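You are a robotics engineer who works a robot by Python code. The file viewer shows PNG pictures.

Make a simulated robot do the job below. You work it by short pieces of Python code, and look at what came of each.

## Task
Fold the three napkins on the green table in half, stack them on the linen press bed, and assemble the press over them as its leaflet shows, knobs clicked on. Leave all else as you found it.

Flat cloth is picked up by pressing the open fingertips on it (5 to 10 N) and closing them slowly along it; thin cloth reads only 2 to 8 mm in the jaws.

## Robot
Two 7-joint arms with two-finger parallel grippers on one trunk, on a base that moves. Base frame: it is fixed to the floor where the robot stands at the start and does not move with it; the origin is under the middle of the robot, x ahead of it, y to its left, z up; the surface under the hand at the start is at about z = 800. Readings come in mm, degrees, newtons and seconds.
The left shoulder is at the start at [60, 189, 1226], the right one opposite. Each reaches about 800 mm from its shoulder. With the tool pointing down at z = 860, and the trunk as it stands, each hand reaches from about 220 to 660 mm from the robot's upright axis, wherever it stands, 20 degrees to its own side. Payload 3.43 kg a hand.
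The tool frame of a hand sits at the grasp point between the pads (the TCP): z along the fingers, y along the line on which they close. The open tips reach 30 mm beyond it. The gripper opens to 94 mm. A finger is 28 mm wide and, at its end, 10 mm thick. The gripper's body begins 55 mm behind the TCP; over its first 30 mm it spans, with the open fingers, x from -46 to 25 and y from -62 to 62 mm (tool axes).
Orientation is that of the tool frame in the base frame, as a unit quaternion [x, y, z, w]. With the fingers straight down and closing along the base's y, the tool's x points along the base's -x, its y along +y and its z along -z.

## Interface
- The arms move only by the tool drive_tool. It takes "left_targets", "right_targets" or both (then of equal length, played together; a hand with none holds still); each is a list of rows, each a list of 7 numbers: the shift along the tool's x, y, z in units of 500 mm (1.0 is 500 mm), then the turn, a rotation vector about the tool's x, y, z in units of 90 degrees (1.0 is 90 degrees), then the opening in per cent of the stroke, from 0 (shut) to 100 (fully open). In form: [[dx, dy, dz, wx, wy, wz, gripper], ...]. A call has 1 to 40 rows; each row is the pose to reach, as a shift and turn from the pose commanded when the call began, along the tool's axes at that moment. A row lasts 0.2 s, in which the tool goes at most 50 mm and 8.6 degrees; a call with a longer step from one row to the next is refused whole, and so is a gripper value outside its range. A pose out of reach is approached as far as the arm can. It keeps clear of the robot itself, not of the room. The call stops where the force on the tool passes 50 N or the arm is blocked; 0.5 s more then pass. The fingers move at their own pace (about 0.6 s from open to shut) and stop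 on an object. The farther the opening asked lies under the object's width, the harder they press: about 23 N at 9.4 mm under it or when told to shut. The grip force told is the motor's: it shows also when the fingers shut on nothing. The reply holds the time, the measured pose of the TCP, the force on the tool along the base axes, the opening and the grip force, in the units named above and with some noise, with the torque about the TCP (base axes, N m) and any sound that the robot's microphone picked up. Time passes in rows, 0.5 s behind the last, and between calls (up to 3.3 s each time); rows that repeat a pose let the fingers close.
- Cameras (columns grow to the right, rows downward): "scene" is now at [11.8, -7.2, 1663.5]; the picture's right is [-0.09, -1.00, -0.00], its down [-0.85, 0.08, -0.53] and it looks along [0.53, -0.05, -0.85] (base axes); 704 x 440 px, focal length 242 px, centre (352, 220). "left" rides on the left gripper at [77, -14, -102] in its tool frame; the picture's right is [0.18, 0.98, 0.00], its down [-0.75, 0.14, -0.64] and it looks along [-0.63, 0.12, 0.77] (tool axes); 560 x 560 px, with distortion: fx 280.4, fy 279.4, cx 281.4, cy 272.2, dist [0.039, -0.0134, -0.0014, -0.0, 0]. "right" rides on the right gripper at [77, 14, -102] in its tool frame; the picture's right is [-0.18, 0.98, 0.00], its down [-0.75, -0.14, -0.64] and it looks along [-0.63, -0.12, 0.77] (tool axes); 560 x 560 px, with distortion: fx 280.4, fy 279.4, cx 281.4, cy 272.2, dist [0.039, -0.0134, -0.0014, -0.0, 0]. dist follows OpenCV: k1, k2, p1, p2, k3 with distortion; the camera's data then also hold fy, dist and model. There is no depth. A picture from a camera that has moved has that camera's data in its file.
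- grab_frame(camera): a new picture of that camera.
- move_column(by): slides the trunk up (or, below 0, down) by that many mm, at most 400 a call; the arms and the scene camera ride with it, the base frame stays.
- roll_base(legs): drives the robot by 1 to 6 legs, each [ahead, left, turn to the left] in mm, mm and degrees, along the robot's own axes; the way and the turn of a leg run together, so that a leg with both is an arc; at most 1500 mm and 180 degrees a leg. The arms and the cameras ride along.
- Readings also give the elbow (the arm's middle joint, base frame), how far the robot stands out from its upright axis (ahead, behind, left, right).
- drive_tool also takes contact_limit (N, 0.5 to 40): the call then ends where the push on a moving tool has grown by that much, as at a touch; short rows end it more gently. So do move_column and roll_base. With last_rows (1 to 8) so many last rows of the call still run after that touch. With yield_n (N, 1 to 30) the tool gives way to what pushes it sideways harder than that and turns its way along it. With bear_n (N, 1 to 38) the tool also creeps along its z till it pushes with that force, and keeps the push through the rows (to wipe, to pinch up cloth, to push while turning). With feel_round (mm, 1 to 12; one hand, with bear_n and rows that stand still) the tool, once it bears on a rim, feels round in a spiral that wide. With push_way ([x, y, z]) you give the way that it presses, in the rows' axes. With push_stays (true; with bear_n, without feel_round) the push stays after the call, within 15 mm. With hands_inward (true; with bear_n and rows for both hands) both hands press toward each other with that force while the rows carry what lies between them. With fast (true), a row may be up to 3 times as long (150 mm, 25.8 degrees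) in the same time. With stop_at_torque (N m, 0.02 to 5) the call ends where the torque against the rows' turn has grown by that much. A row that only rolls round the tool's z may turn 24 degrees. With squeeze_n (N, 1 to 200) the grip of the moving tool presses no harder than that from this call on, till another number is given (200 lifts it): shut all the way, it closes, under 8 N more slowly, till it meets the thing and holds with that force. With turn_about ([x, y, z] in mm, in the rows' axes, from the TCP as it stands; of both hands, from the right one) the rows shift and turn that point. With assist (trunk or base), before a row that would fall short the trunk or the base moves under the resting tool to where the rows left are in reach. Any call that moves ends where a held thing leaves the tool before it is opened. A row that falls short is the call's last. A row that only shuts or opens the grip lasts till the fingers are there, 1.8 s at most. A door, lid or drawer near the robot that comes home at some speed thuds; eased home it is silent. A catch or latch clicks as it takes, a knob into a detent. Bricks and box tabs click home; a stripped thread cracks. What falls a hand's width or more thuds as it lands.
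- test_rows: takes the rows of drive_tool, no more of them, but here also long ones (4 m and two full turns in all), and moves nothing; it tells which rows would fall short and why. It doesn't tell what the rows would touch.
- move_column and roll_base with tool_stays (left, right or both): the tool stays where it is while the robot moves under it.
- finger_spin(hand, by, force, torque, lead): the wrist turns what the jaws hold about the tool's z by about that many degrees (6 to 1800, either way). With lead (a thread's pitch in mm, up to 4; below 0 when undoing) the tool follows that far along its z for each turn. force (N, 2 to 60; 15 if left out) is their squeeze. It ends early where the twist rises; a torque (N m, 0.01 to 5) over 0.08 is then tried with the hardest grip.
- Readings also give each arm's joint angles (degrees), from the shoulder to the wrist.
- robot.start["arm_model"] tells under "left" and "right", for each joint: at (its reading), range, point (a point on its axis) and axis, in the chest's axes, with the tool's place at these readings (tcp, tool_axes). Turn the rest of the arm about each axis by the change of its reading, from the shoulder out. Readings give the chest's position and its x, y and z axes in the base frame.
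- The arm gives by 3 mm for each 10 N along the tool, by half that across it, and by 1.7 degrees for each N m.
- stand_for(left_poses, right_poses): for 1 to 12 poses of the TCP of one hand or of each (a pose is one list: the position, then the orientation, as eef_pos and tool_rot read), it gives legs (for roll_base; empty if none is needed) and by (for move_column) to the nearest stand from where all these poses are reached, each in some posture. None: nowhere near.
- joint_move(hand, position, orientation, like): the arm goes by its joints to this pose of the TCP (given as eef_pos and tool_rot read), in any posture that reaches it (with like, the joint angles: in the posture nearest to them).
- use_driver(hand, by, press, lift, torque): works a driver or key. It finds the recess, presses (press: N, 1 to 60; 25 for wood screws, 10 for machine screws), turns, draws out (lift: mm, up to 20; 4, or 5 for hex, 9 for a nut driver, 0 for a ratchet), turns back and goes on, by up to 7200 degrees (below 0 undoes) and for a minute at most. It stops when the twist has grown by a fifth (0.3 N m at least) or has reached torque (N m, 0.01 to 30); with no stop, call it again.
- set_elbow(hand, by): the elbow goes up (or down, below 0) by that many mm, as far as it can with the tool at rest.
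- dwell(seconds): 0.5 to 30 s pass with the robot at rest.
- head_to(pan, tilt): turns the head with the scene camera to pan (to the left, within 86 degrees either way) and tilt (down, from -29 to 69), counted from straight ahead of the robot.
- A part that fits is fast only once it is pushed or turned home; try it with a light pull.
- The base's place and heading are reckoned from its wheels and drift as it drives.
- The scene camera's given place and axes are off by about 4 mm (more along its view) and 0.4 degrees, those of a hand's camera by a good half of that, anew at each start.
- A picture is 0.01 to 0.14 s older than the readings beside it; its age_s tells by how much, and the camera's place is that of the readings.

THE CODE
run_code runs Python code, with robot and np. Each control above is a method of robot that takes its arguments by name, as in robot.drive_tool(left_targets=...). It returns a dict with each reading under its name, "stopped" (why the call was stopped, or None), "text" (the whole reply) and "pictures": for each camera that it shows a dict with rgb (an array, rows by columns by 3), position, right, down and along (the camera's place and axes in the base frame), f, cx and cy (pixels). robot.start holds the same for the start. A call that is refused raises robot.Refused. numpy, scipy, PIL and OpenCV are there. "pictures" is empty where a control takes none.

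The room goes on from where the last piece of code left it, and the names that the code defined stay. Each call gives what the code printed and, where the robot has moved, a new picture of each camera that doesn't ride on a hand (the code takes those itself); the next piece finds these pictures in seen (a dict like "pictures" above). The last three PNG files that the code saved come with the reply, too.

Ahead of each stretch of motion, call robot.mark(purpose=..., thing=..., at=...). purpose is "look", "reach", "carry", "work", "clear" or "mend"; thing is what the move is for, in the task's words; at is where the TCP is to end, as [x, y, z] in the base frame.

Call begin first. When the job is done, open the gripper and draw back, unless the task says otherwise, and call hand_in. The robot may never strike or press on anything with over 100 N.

Request:
begin()

```text
The code runs in /workdir/runs/start0.
time_s: 0.0
left_eef_pos: [411.3, 50.3, 958.8]
left_tool_rot: [-0.001, 1.0, 0.001, -0.002]
left_ft_force: [0.0, 0.0, 0.0]
left_wrist_torque: [0.0, 0.0, 0.0]
left_width: 94.1
left_grasp_force: 0.0
left_joint angles: [-21.5, 34.6, 26.2, 97.9, 0.0, 21.4, 21.6]
left_elbow: [289.0, 98.9, 1403.9]
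right_eef_pos: [339.2, -245.5, 999.1]
right_tool_rot: [0.001, 1.0, -0.001, 0.003]
right_ft_force: [0.0, 0.0, 0.0]
right_wrist_torque: [0.0, 0.0, 0.0]
right_width: 94.1
right_grasp_force: 0.1
right_joint angles: [11.4, 19.6, 25.9, 122.3, -0.3, 11.7, -10.9]
right_elbow: [247.1, -226.1, 1462.1]
trunk travel left (down, up): [-798.0, 192.0]
robot x, y, heading: [-0.5, -0.4, -0.1]
stands out: [460.0, 230.0, 270.0, 300.0]
chest position: [1.9, -0.7, 1225.9]
chest axes: [[1.0, 0.0, -0.0016], [0.0, 1.0, 0.0006], [0.0016, -0.0006, 1.0]]
head pan, tilt: [-5.1, 58.1]
at 0 s; pictures: scene
```

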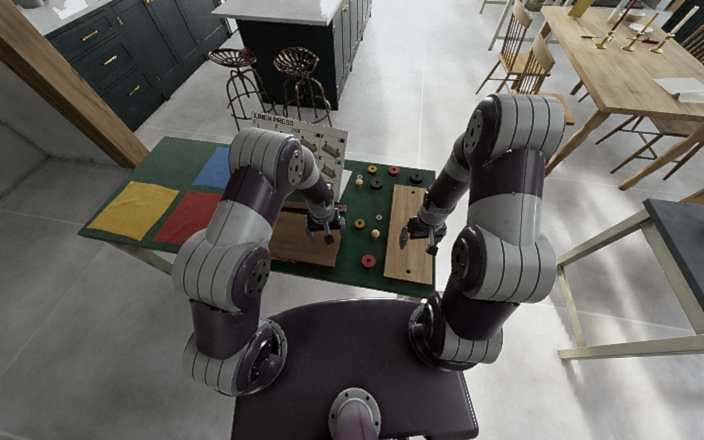

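```python
from PIL import Image
import cv2, os, json
print(robot.start.keys())
print(robot.start['arm_model'])
def save(p,name,scale=1,crop=None):
    im=Image.fromarray(np.array(p['rgb']).astype(np.uint8))
    if crop: im=im.crop(crop)
    if scale!=1: im=im.resize((int(im.width*scale),int(im.height*scale)),Image.LANCZOS)
    im.save(name)
P={}
for c in ['scene','left','right']:
    r=robot.grab_frame(camera=c)
    P[c]=r['pictures'][c]
    print({k:v for k,v in P[c].items() if k!='rgb'})
save(P['scene'],'s.png',4,(60,90,460,320))
save(P['left'],'l.png',2)
save(P['right'],'r.png',2)
```

```text
dict_keys(['stopped', 'text', 'time_s', 'left_eef_pos', 'left_tool_rot', 'left_ft_force', 'left_wrist_torque', 'left_width', 'left_grasp_force', 'left_joint angles', 'left_elbow', 'right_eef_pos', 'right_tool_rot', 'right_ft_force', 'right_wrist_torque', 'right_width', 'right_grasp_force', 'right_joint angles', 'right_elbow', 'trunk travel left (down, up)', 'robot x, y, heading', 'stands out', 'chest position', 'chest axes', 'head pan, tilt', 'pictures', 'arm_model'])
{'left': {'at': [-21.49, 34.6, 26.19, 97.86, 0.02, 21.42, 21.57], 'range': [[-129.0, 129.0], [-18.0, 155.0], [-26.0, 95.0], [2.0, 147.0], [-164.0, 164.0], [-115.0, 55.0], [-172.0, 172.0]], 'point': [[58.2, 189.5, -99.6], [58.1, 189.6, 0.4], [141.8, 156.7, 131.2], [286.4, 99.7, 178.7], [345.8, 76.3, 110.8], [408.4, 51.7, -60.4], [408.4, 51.7, -130.4]], 'axis': [[-0.0016, 0.0006, 1.0], [0.3663, 0.9305, 0.0], [0.3663, 0.9305, 0.0], [0.3663, 0.9305, 0.0], [-0.3402, 0.1339, 0.9308], [0.366, 0.9306, -0.0001], [-0.0004, 0.0003, 1.0]], 'slides': [False, False, False, False, False, False, False], 'tcp': [408.5, 51.6, -265.4], 'tool_axes': [[-1.0, -0.0018, -0.0004], [-0.0018, 1.0, -0.0003], [0.0004, -0.0003, -1.0]]}, 'right':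 {'at': [11.36, 19.58, 25.94, 122.32, -0.31, 11.72, -10.94], 'range': [[-129.0, 129.0], [-18.0, 155.0], [-26.0, 95.0], [2.0, 147.0], [-164.0, 164.0], [-115.0, 55.0], [-172.0, 172.0]], 'point': [[58.2, -188.1, -99.4], [58.1, -188.1, 0.6], [110.0, -198.4, 150.3], [244.8, -225.5, 237.0], [296.0, -235.8, 159.8], [334.2, -243.5, -20.0], [334.9, -243.7, -90.0]], 'axis': [[0.0016, -0.0006, -1.0], [0.1969, 0.9804, -0.0003], [0.1969, 0.9804, -0.0003], [0.1969, 0.9804, -0.0003], [0.208, -0.0421, -0.9772], [0.1917, 0.9815, -0.0015], [0.0087, -0.0032, -1.0]], 'slides': [False, False, False, False, False, False, False], 'tcp': [336.0, -244.2, -225.0], 'tool_axes': [[-1.0, 0.0019, -0.0087], [0.0019, 1.0, -0.0032], [0.0087, -0.0032, -1.0]]}}
{'position': array([  11.8,   -7.2, 1663.5]), 'right': array([-8.90e-02, -9.96e-01, -5.00e-04]), 'down': array([-0.8461,  0.0758, -0.5277]), 'along': array([ 0.5256, -0.0465, -0.8494]), 'f': 241.8, 'cx': 352.0, 'cy': 220.0, 'age_s': 0.043}
{'position': array([ 334.8,   36.5, 1062. ]), 'right': array([-1.846e-01,  9.828e-01,  8.000e-04]), 'down': array([0.7544, 0.1412, 0.6411]), 'along': array([ 0.63  ,  0.1189, -0.7674]), 'f': 280.4, 'cx': 281.4, 'cy': 272.2, 'fy': 279.4, 'dist': array([ 0.039 , -0.0134, -0.0014, -0.    ,  0.    ]), 'model': 'radial', 'age_s': 0.046}
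{'position': array([ 262.4, -230.7, 1100.8]), 'right': array([ 1.877e-01,  9.823e-01, -9.000e-04]), 'down': array([ 0.7484, -0.1424,  0.6477]), 'along': array([ 0.6361, -0.1222, -0.7619]), 'f': 280.4, 'cx': 281.4, 'cy': 272.2, 'fy': 279.4, 'dist': array([ 0.039 , -0.0134, -0.0014, -0.    ,  0.    ]), 'model': 'radial', 'age_s': 0.043}
at 0 s; pictures: s.png, l.png, r.png
```

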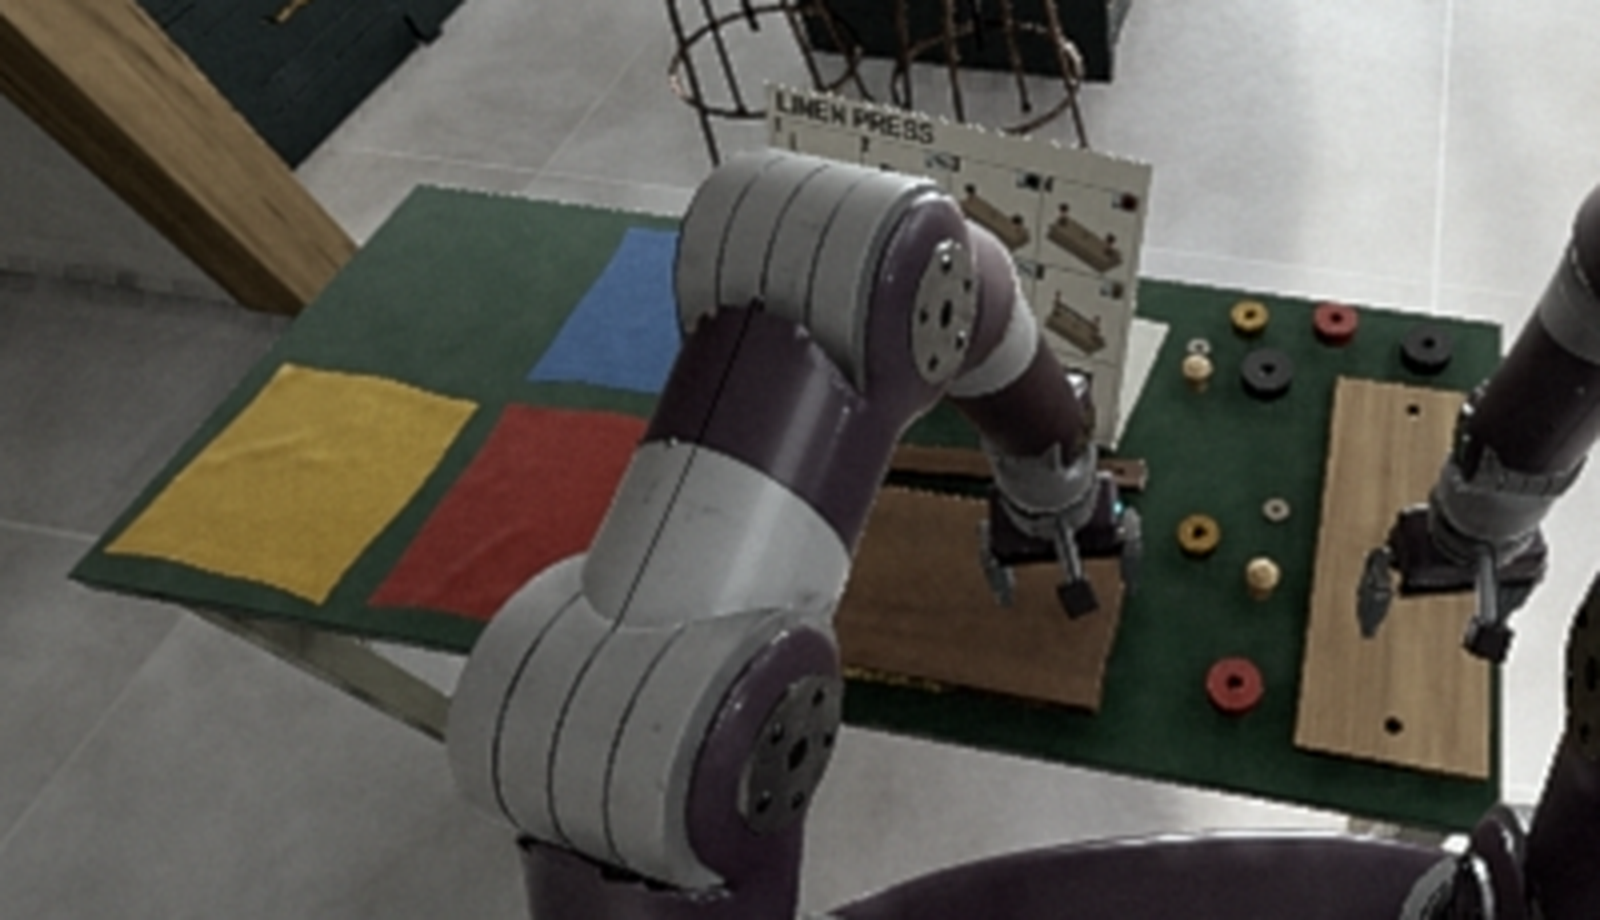

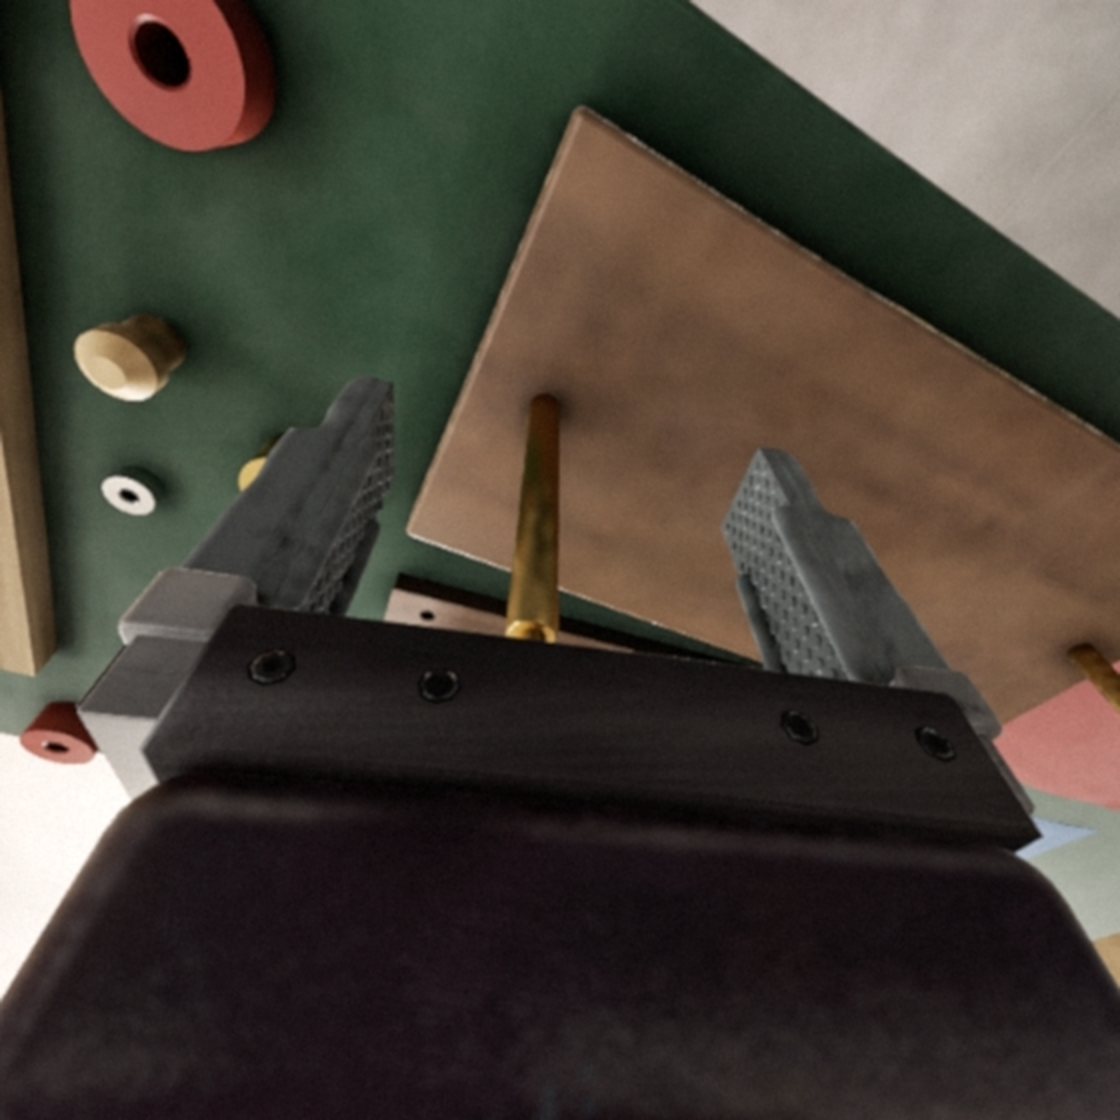

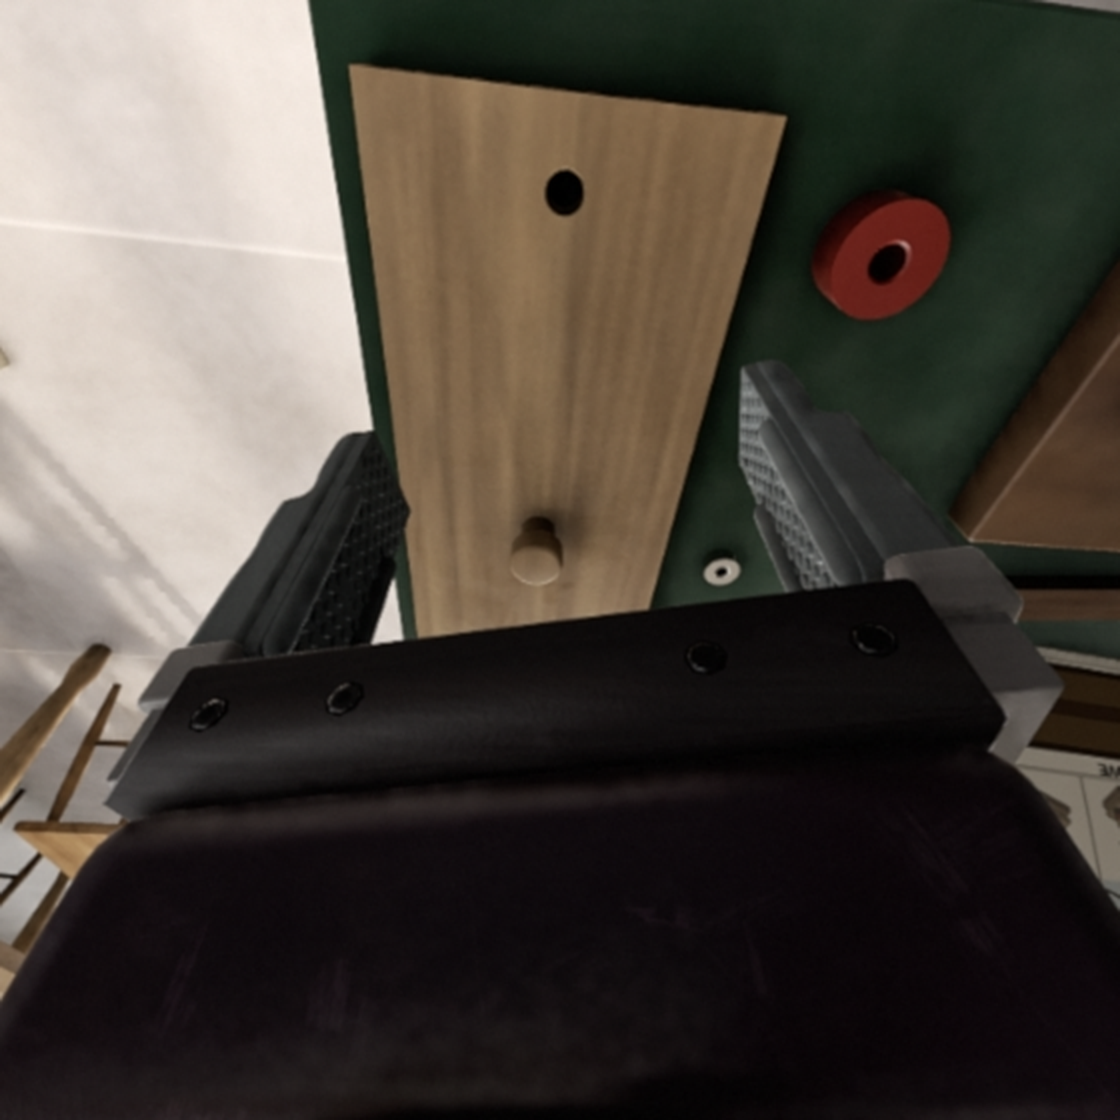

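```python
from scipy.spatial.transform import Rotation as Rot, Slerp
np.set_printoptions(precision=1,suppress=True,linewidth=160)
def KD(p):
    K=np.array([[p['f'],0,p['cx']],[0,p.get('fy',p['f']),p['cy']],[0,0,1.]])
    D=np.array(p.get('dist',np.zeros(5)),float)
    return K,D
def RC(p):
    return np.array([p['right'],p['down'],p['along']],float).T
def ray(p,u,v):
    K,D=KD(p)
    n=cv2.undistortPoints(np.array([[[u,v]]],float),K,D)[0,0]
    d=RC(p)@np.array([n[0],n[1],1.])
    return np.array(p['position'],float),d/np.linalg.norm(d)
def onz(p,u,v,z):
    o,d=ray(p,u,v); return o+d*(z-o[2])/d[2]
def proj(p,X):
    X=np.atleast_2d(np.array(X,float))
    K,D=KD(p)
    c=(X-np.array(p['position']))@RC(p)
    x=c[:,0]/c[:,2];y=c[:,1]/c[:,2]
    r2=x*x+y*y
    k=1+D[0]*r2+D[1]*r2*r2+D[4]*r2**3
    xd=x*k+2*D[2]*x*y+D[3]*(r2+2*x*x); yd=y*k+D[2]*(r2+2*y*y)+2*D[3]*x*y
    uv=np.stack([K[0,0]*xd+K[0,2],K[1,1]*yd+K[1,2]],1)
    uv[(c[:,2]<=0)|(r2>4)]=-1e4
    return uv
def tri(obs):
    A=np.zeros((3,3));b=np.zeros(3);L=[]
    for p,u,v in obs:
        o,d=ray(p,u,v);M=np.eye(3)-np.outer(d,d);A+=M;b+=M@o;L.append((o,M))
    X=np.linalg.solve(A,b)
    return X,[round(float(np.linalg.norm(M@(X-o))),1) for o,M in L]
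def top(p,z,x0,x1,y0,y1,s=2,grid=50,name=None):
    # up = +x, left = +y
    H=int((x1-x0)*s);W=int((y1-y0)*s)
    xs=x1-(np.arange(H)+.5)/s; ys=y1-(np.arange(W)+.5)/s
    X,Y=np.meshgrid(xs,ys,indexing='ij')
    uv=proj(p,np.stack([X.ravel(),Y.ravel(),np.full(X.size,z)],1)).reshape(H,W,2).astype(np.float32)
    im=cv2.remap(np.array(p['rgb']).astype(np.uint8),uv[...,0],uv[...,1],cv2.INTER_CUBIC)
    if grid:
        ov=im.copy()
        for x in range(int(np.ceil(x0/grid))*grid,int(x1)+1,grid):
            r=int((x1-x)*s);cv2.line(ov,(0,r),(W,r),(255,255,255),1)
        for y in range(int(np.ceil(y0/grid))*grid,int(y1)+1,grid):
            c=int((y1-y)*s);cv2.line(ov,(c,0),(c,H),(255,255,255),1)
        im=cv2.addWeighted(im,.75,ov,.25,0)
        for x in range(int(np.ceil(x0/grid))*grid,int(x1)+1,grid):
            r=int((x1-x)*s);cv2.putText(im,str(x),(2,r-2),0,.4,(0,255,255),1)
        for y in range(int(np.ceil(y0/grid))*grid,int(y1)+1,grid):
            c=int((y1-y)*s);cv2.putText(im,str(y),(c+2,12),0,.4,(0,255,255),1)
    if name: Image.fromarray(im).save(name)
    return im
P0=dict(P)
S=P['scene']
def sp(u,v): return (60+u/4-.375,90+v/4-.375)
def hp(u,v): return (u/2-.25,v/2-.25)
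print('red ring',tri([(S,*sp(1234,683)),(P['left'],*hp(160,52)),(P['right'],*hp(889,262))]))
print('white',tri([(S,*sp(1275,509)),(P['left'],*hp(128,495)),(P['right'],*hp(721,571))]))
print('board hole',tri([(S,*sp(1393,725)),(P['right'],*hp(564,192))]))
print('bed corner far right',tri([(P['left'],*hp(409,533)),(P['right'],*hp(972,540))]))
print('bed corner near right',tri([(P['left'],*hp(583,108)),(S,*sp(1099,708))]))
top(S,800,200,900,-400,1100,1.1,name='t.png');
```

```text
red ring (array([357.9, -96.3, 811.5]), [2.9, 2.1, 3.7])
white (array([ 557.6, -168.8,  798.7]), [4.5, 2.1, 3.0])
board hole (array([ 305. , -239.6,  804.9]), [1.1, 1.1])
bed corner far right (array([547.6, -12.6, 813.3]), [0.9, 0.9])
bed corner near right (array([344.4,  37.5, 806. ]), [8.0, 8.0])
at 0 s; pictures: t.png
```

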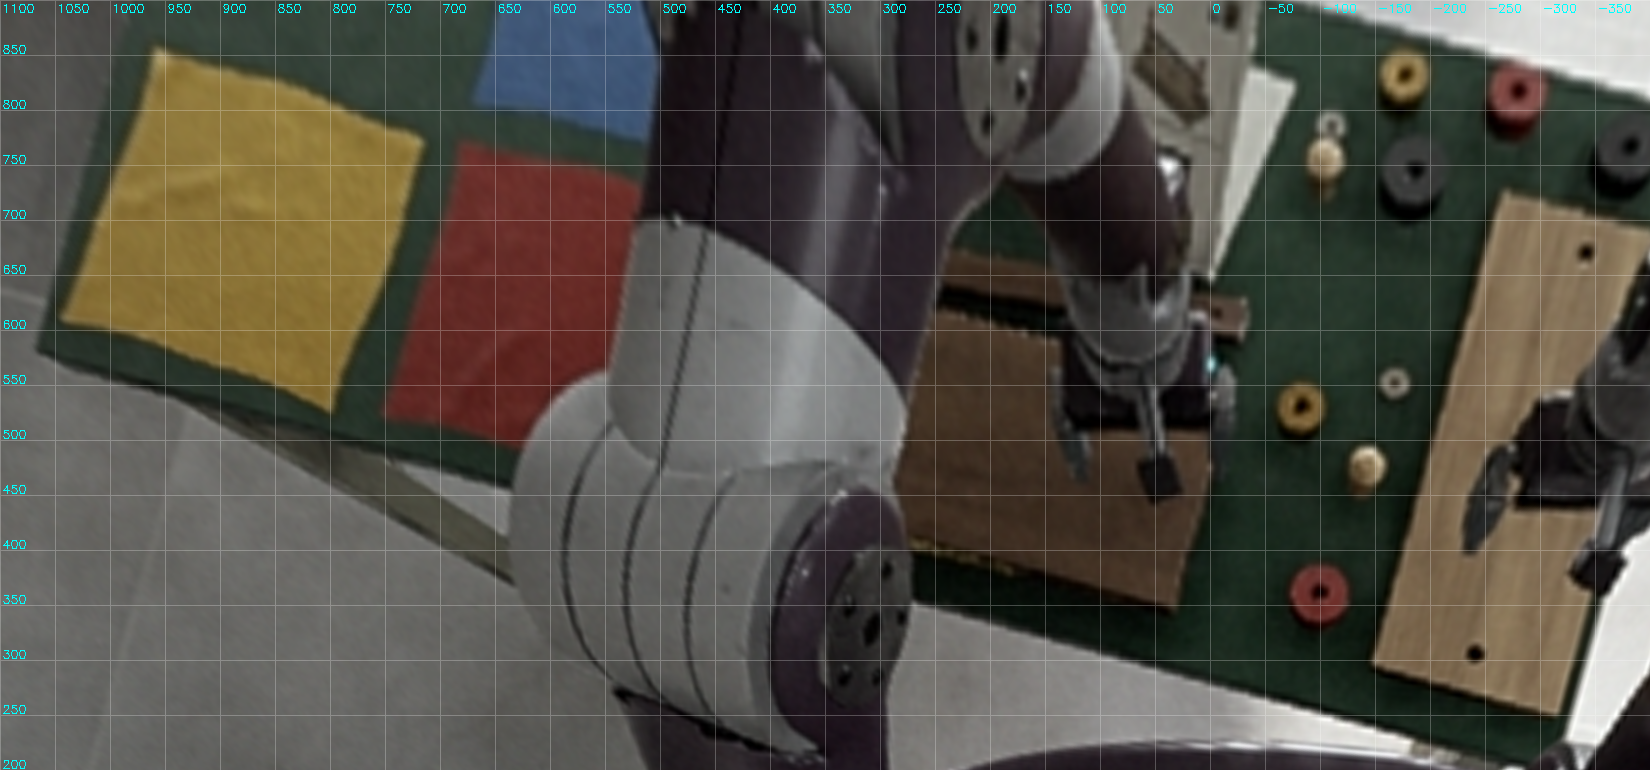

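```python
L=P['left'];R_=P['right']
b=onz(L,*hp(545,402),813);print('rod base',b)
for z in range(860,960,10): print(z,(proj(L,[b[0],b[1],z])[0]+.25)*2)
print('rod2 base',onz(L,*hp(1083,655),813))
print('leaflet foot',onz(S,*sp(1112,450),790),onz(S,*sp(1168,325),790))
for z in [1000,1050,1100,1150]:
    print(z,onz(S,*sp(768,88),z),onz(S,*sp(1150,160),z))
for z in [780,790,800]:
    print(z,[onz(S,*sp(*q),z) for q in [(70,576),(418,186),(1500,326),(1497,820)]])
save(L,'l.png',6,(200,240,380,360))
save(S,'s.png',10,(240,105,360,215))
save(R_,'r.png',6,(460,280,560,480))
```

```text
rod base [453.5  50.1 813. ]
860 [542.2 452.9]
870 [541.5 465.9]
880 [540.8 479.7]
890 [540.  494.5]
900 [539.1 510.4]
910 [538.2 527.6]
920 [537.2 546.3]
930 [536.1 566.5]
940 [534.9 588.5]
950 [533.6 612.6]
rod2 base [570.8 438.2 813. ]
leaflet foot [651.5   0.5 790. ] [832.9 -78.2 790. ]
1000 [1031.7  353.4 1000. ] [ 870.1  -62.9 1000. ]
1050 [ 954.8  326.2 1050. ] [ 805.4  -58.7 1050. ]
1100 [ 878.   299.1 1100. ] [ 740.7  -54.5 1100. ]
1150 [ 801.1  271.9 1150. ] [ 676.1  -50.3 1150. ]
780 [array([ 594.1, 1088.9,  780. ]), array([1190.2,  922.9,  780. ]), array([ 804.1, -485.5,  780. ]), array([ 216.3, -321.7,  780. ])]
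790 [array([ 587.6, 1076.5,  790. ]), array([1176.9,  912.4,  790. ]), array([ 795.1, -480.1,  790. ]), array([ 214. , -318.1,  790. ])]
800 [array([ 581. , 1064.1,  800. ]), array([1163.5,  901.8,  800. ]), array([ 786.2, -474.6,  800. ]), array([ 211.7, -314.5,  800. ])]
at 0 s; pictures: l.png, s.png, r.png
```

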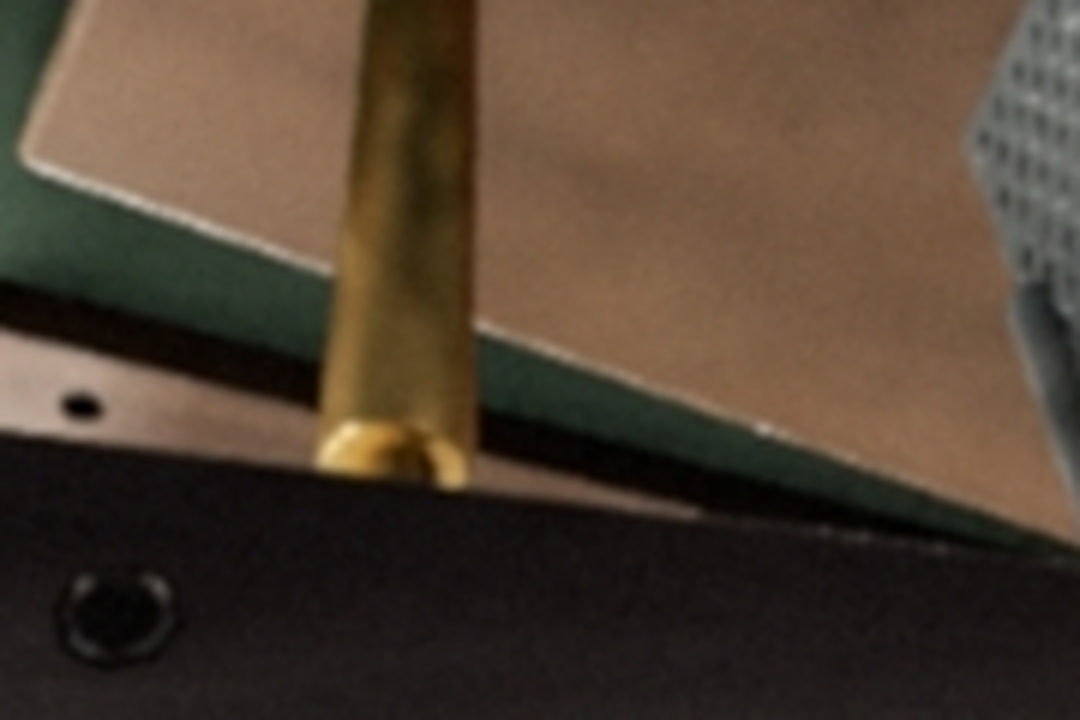

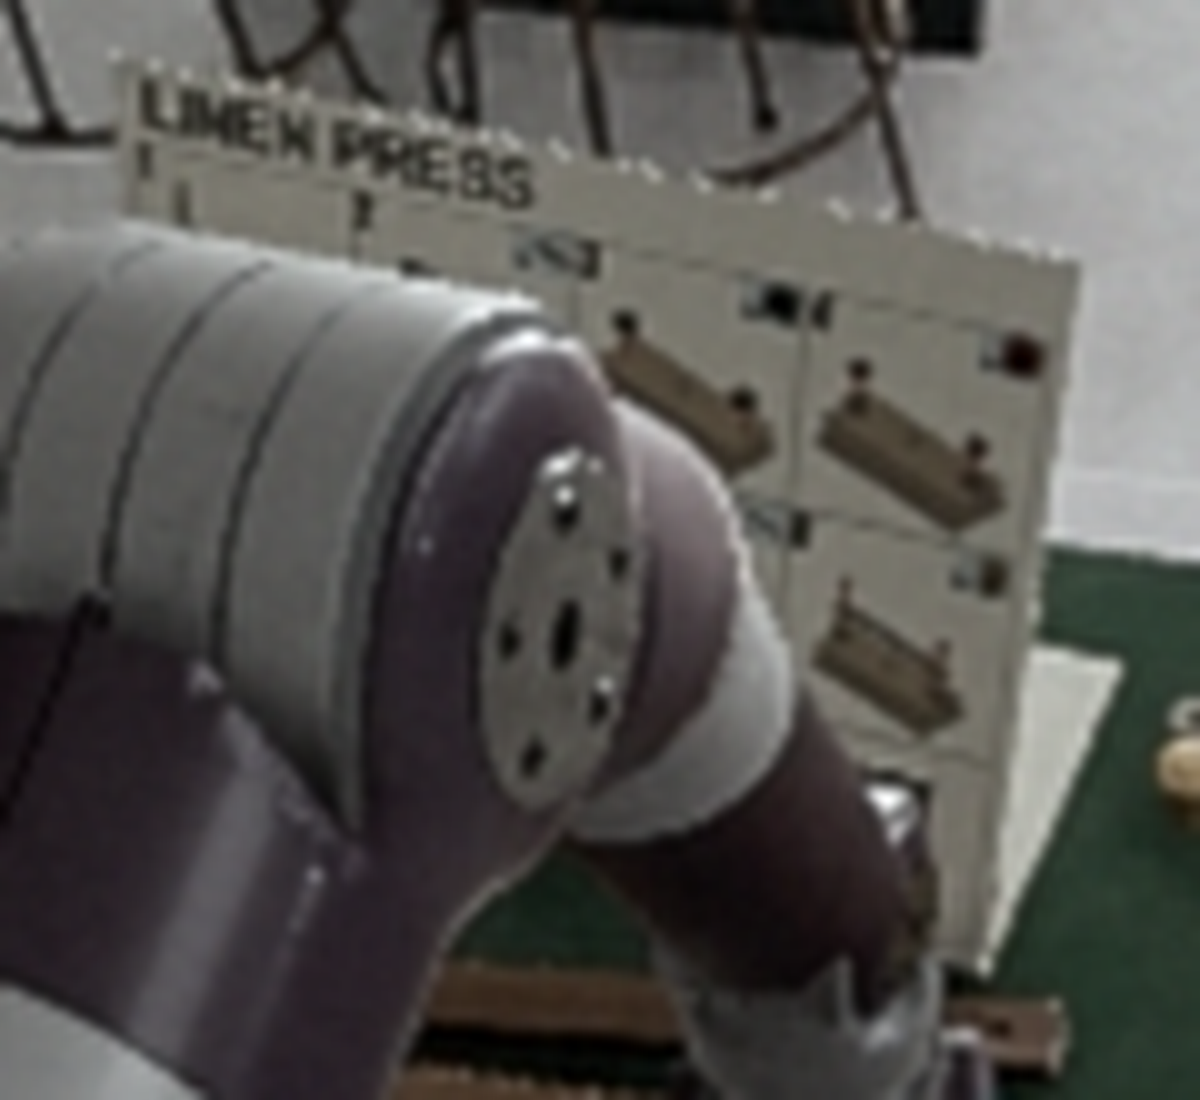

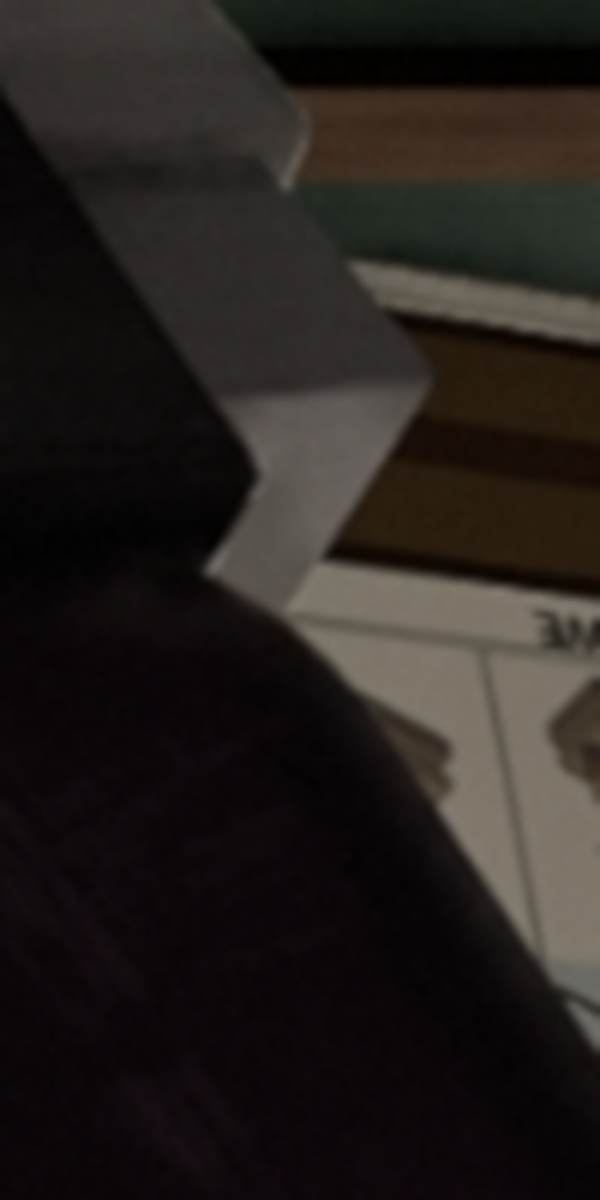

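```python
R0=Rot.from_matrix(np.diag([-1.,1,-1]))
def ori(yaw=0,pitch=0,roll=0):
    return Rot.from_euler('z',yaw,degrees=True)*Rot.from_euler('y',-pitch,degrees=True)*Rot.from_euler('x',roll,degrees=True)*R0
ST={'r':robot.start}
CMD={}
GR={'left':100.,'right':100.}
def meas(h):
    r=ST['r']; return np.array(r[h+'_eef_pos'],float),Rot.from_quat(r[h+'_tool_rot'])
def sync(h=None):
    for k in ([h] if h else ['left','right']): CMD[k]=meas(k)
sync()
def show(r,hs=('left','right')):
    print('t',r['time_s'],'stopped:',r['stopped'])
    for h in hs:
        p=np.array(r[h+'_eef_pos']);R=Rot.from_quat(r[h+'_tool_rot'])
        e=(R*R0.inv()).as_euler('ZYX',degrees=True)
        print(' ',h,p,'ypr',np.array([e[0],-e[1],e[2]]),'F',r[h+'_ft_force'],'T',r[h+'_wrist_torque'],'w',r[h+'_width'],'g',r[h+'_grasp_force'],'q',np.round(r[h+'_joint angles']).astype(int).tolist())
    for ln in r['text'].split('\n'):
        if not any(ln.startswith(k) for k in ['left_','right_','time_s','trunk tr','stands out','chest','head pan','robot x']): print('  |',ln)
def upd(r):
    ST['r']=r; return r
def sample(h,wps,v=42.,w=7.5,n=None,rnd=25.,start=None,ease=True):
    """wps: list of (pos, Rot or None, grip or None) -> dense smoothed poses sampled per row"""
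    p0,r0=start if start else CMD[h]
    Ps=[np.array(p0,float)];Rs=[r0];Gs=[GR[h]]
    for q in wps:
        q=list(q)+[None]*(3-len(q))
        Ps.append(np.array(q[0],float) if q[0] is not None else Ps[-1]);Rs.append(q[1] if q[1] is not None else Rs[-1]);Gs.append(q[2] if q[2] is not None else Gs[-1])
    c=[0]
    for i in range(1,len(Ps)):
        c.append(c[-1]+max(np.linalg.norm(Ps[i]-Ps[i-1])/v,np.degrees((Rs[i]*Rs[i-1].inv()).magnitude())/w,1e-3))
    c=np.array(c);T=c[-1]
    if n is None: n=max(1,int(np.ceil(T+(1.0 if ease and T>1.5 else 0))))
    if ease and n>=3:
        wt=np.ones(n);wt[0]=.5;wt[-1]=.5
    else: wt=np.ones(n)
    s=np.minimum(np.cumsum(wt)/wt.sum()*T,T)
    Ps=np.array(Ps);sl=Slerp(c,Rot.concatenate(Rs))
    out=[]
    for k,t in enumerate(s):
        d=min(rnd/v,t,T-t)
        ts=np.linspace(t-d,t+d,9)
        p=np.array([np.interp(ts,c,Ps[:,j]).mean() for j in range(3)])
        out.append((p,sl(t),float(np.interp(t,c,Gs))))
    return out
def rows_of(h,poses,start=None):
    p0,r0=start if start else CMD[h]
    return [list(map(float,np.r_[r0.inv().apply(p-p0)/500,(r0.inv()*R).as_rotvec(degrees=True)/90,np.clip(g,0,100)])) for p,R,g in poses]
def play(left=None,right=None,quiet=False,**kw):
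    D={k:v for k,v in (('left',left),('right',right)) if v}
    N=max(len(v) for v in D.values())
    for k in D: D[k]=D[k]+[D[k][-1]]*(N-len(D[k]))
    for i in range(0,N,40):
        a={k+'_targets':rows_of(k,v[i:i+40]) for k,v in D.items()}
        r=upd(robot.drive_tool(**a,**kw))
        for k,v in D.items():
            e=v[i:i+40][-1];GR[k]=e[2]
            if r['stopped'] or 'bear_n' in kw or 'yield_n' in kw: sync(k)
            else:
                CMD[k]=(e[0].copy(),e[1])
                m=meas(k)
                if np.linalg.norm(m[0]-e[0])>6 or np.degrees((m[1]*e[1].inv()).magnitude())>3: print('!! off',k,m[0]-e[0]);sync(k)
        if r['stopped']: break
    if not quiet: show(r,list(D))
    return r
def go(h,wps,v=42.,w=7.5,n=None,rnd=25.,hold=0,ease=True,**kw):
    ps=sample(h,wps,v,w,n,rnd,ease=ease); ps+= [ps[-1]]*hold
    return play(**{h:ps},**kw)
def test(h,wps,**kw):
    ps=sample(h,wps,**kw)
    if len(ps)>40: ps=[ps[int(i)] for i in np.linspace(0,len(ps)-1,40)]
    r=robot.test_rows(**{h+'_targets':rows_of(h,ps)}); print(len(ps),r['text'] if isinstance(r,dict) else r); return r
def shot(c,name=None,scale=2,rot=False,crop=None):
    r=robot.grab_frame(camera=c);p=r['pictures'][c]
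    if name:
        save(p,name,scale,crop)
        if rot: Image.open(name).rotate(180).save(name)
    return p
wp=[((405,55,1040),ori(-3,3)),((555,265,1100),ori(-23,45))]
test('left',wp)
for z in [0,200,300,400]: print(z,onz(S,350,299,z),onz(S,270,316,z),onz(S,430,306,z))
```

```text
10 every row is in reach
0 [418.6 -29.2   0. ] [357.2 497.7   0. ] [ 326.1 -553.8    0. ]
200 [369.7 -26.5 200. ] [315.7 437.  200. ] [ 288.3 -488.1  200. ]
300 [345.3 -25.2 300. ] [294.9 406.7 300. ] [ 269.4 -455.2  300. ]
400 [320.8 -23.9 400. ] [274.2 376.3 400. ] [ 250.5 -422.4  400. ]
at 0 s; pictures: scene
```

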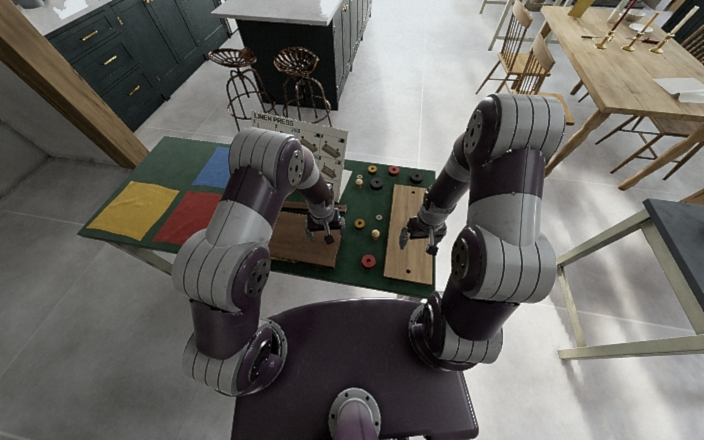

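```python
robot.mark(purpose='look',thing='leaflet',at=[555,265,1100])
go('left',wp)
A=shot('left','l.png',2.5,rot=True)
print({k:v for k,v in A.items() if k!='rgb'})
S1=shot('scene','s.png',4,crop=(60,90,460,320))
```

```text
t 3.2 stopped: None
  left [ 553.8  265.6 1099.9] ypr [-22.7  45.2  -0.3] F [-0.6, 1.8, -1.7] T [-0.2, -0.22, -0.17] w 94.1 g 0.1 q [20, -1, 73, 60, 70, 31, -100]
  | left joints allow a turn about the tool's z of: [80.0, -300.0]
{'position': array([ 431.5,  302.1, 1118.8]), 'right': array([ 0.3,  1. , -0.1]), 'down': array([0.1, 0.1, 1. ]), 'along': array([ 1. , -0.3, -0.1]), 'f': 280.4, 'cx': 281.4, 'cy': 272.2, 'fy': 279.4, 'dist': array([ 0., -0., -0., -0.,  0.]), 'model': 'radial', 'age_s': 0.015}
at 3 s; pictures: scene, l.png, s.png
```

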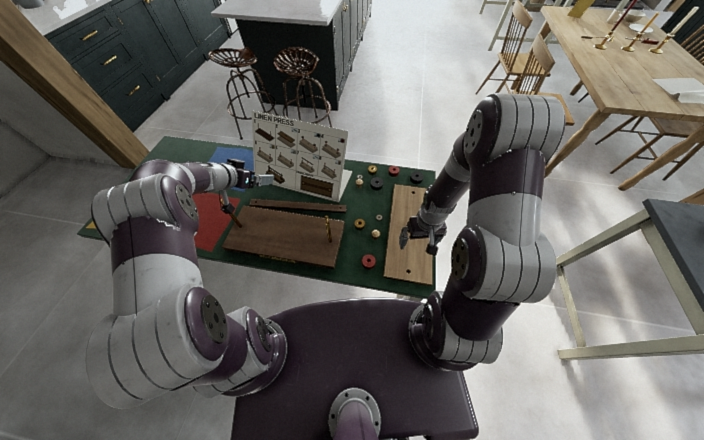

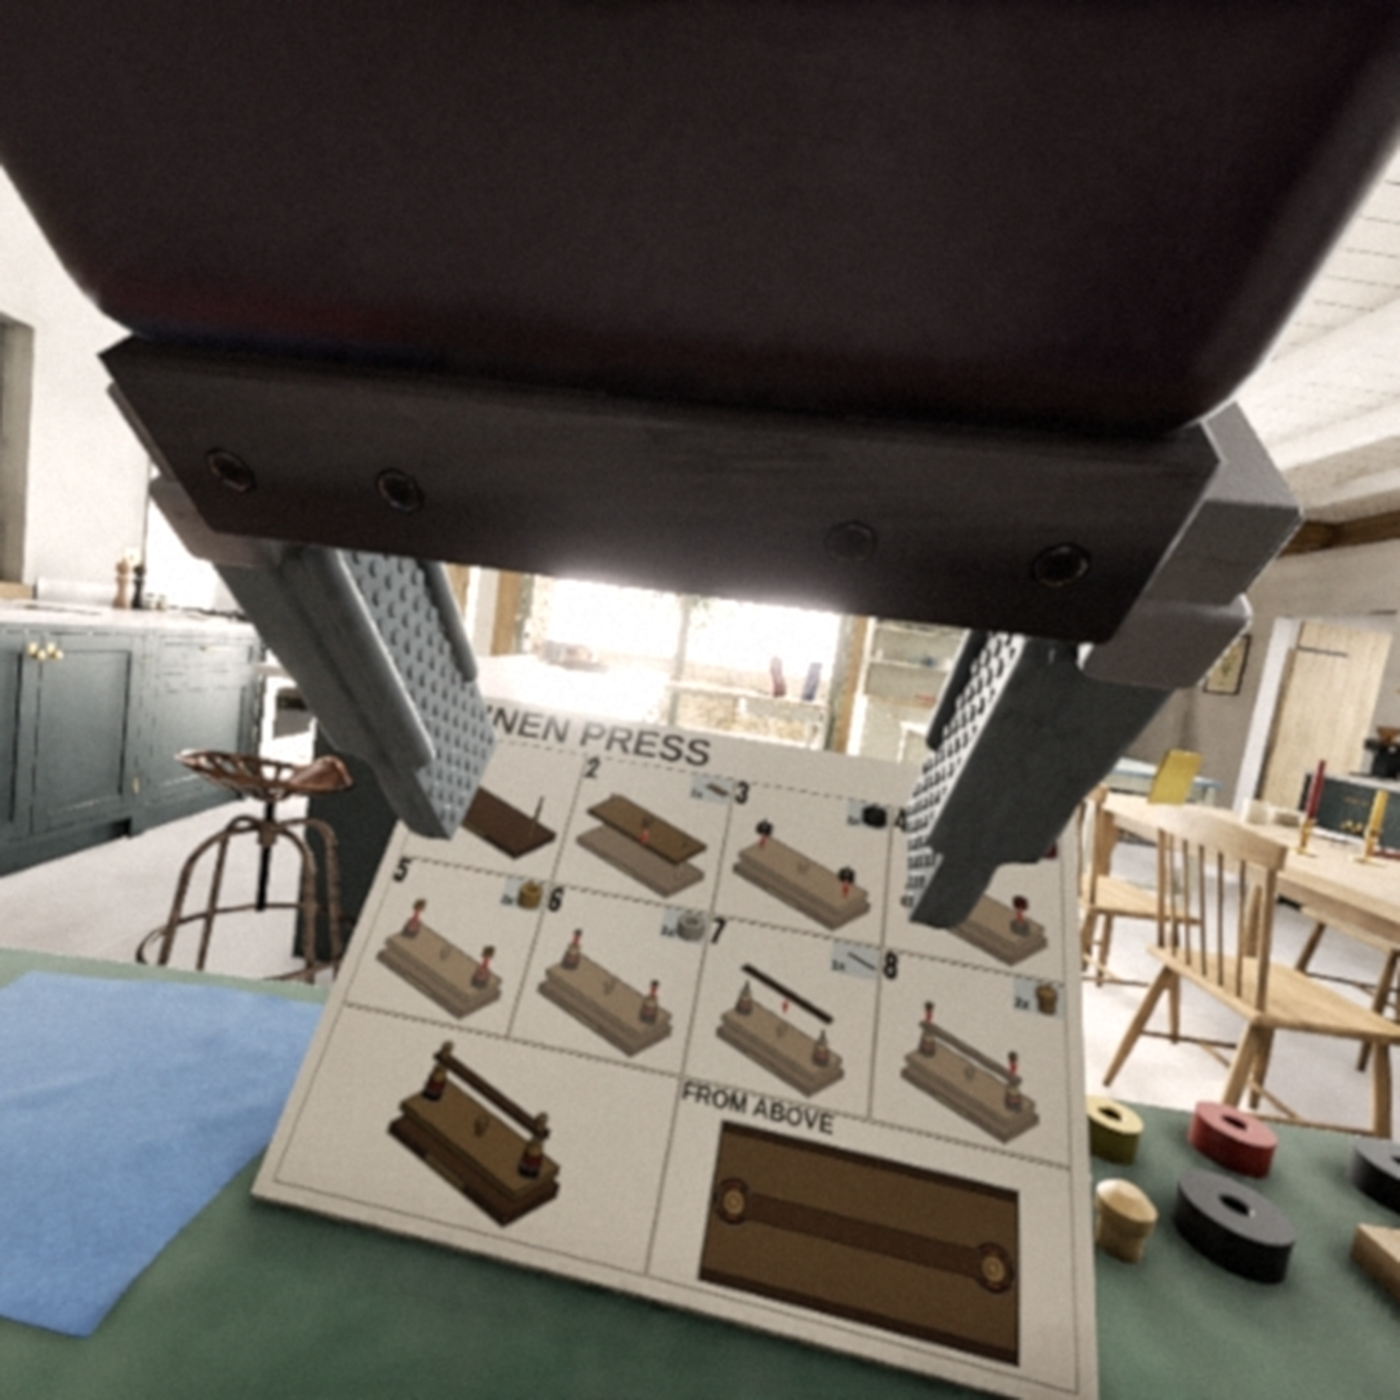

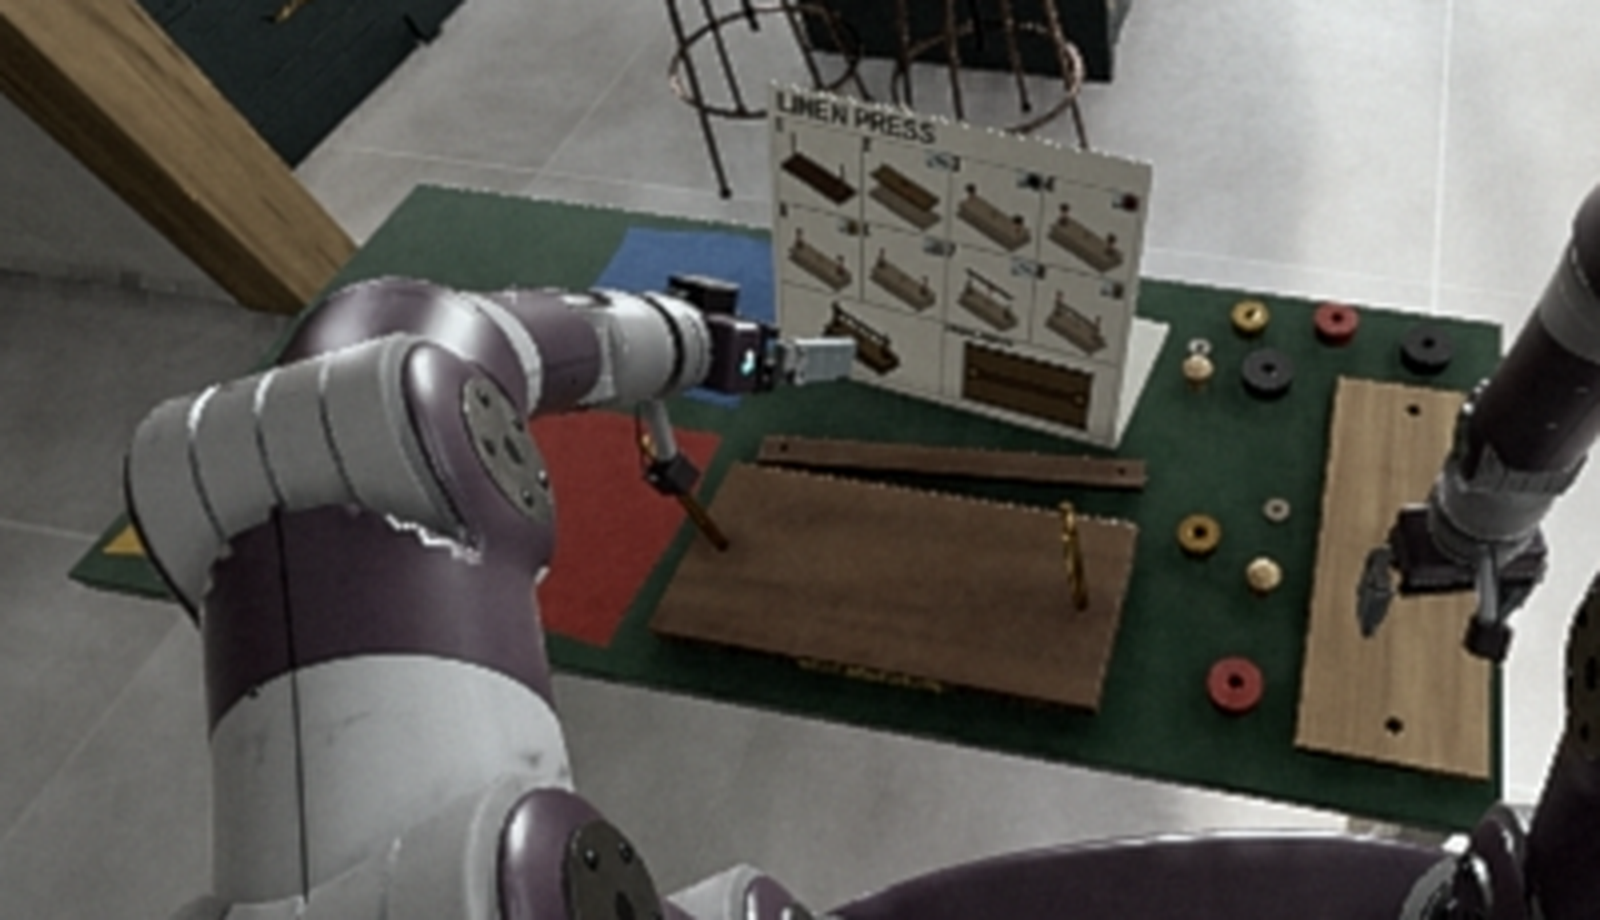

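```python
def avg(c,n=5):
    ps=[robot.grab_frame(camera=c)['pictures'][c] for _ in range(n)]
    p=dict(ps[-1]);p['rgb']=np.mean([np.array(q['rgb'],float) for q in ps],0).round().astype(np.uint8)
    for k in ['position','right','down','along']: p[k]=np.mean([q[k] for q in ps],0)
    return p
A=avg('left',6);S1=avg('scene',6)
im=Image.fromarray(A['rgb']).rotate(180)
im.crop((130,290,450,470)).resize((1600,900),Image.LANCZOS).save('l.png')
im.crop((130,400,560,560)).resize((1720,640),Image.LANCZOS).save('l2.png')
top(S1,810,200,950,-420,620,1.5,name='t.png');
```

```text
at 3 s; pictures: l.png, l2.png, t.png
```

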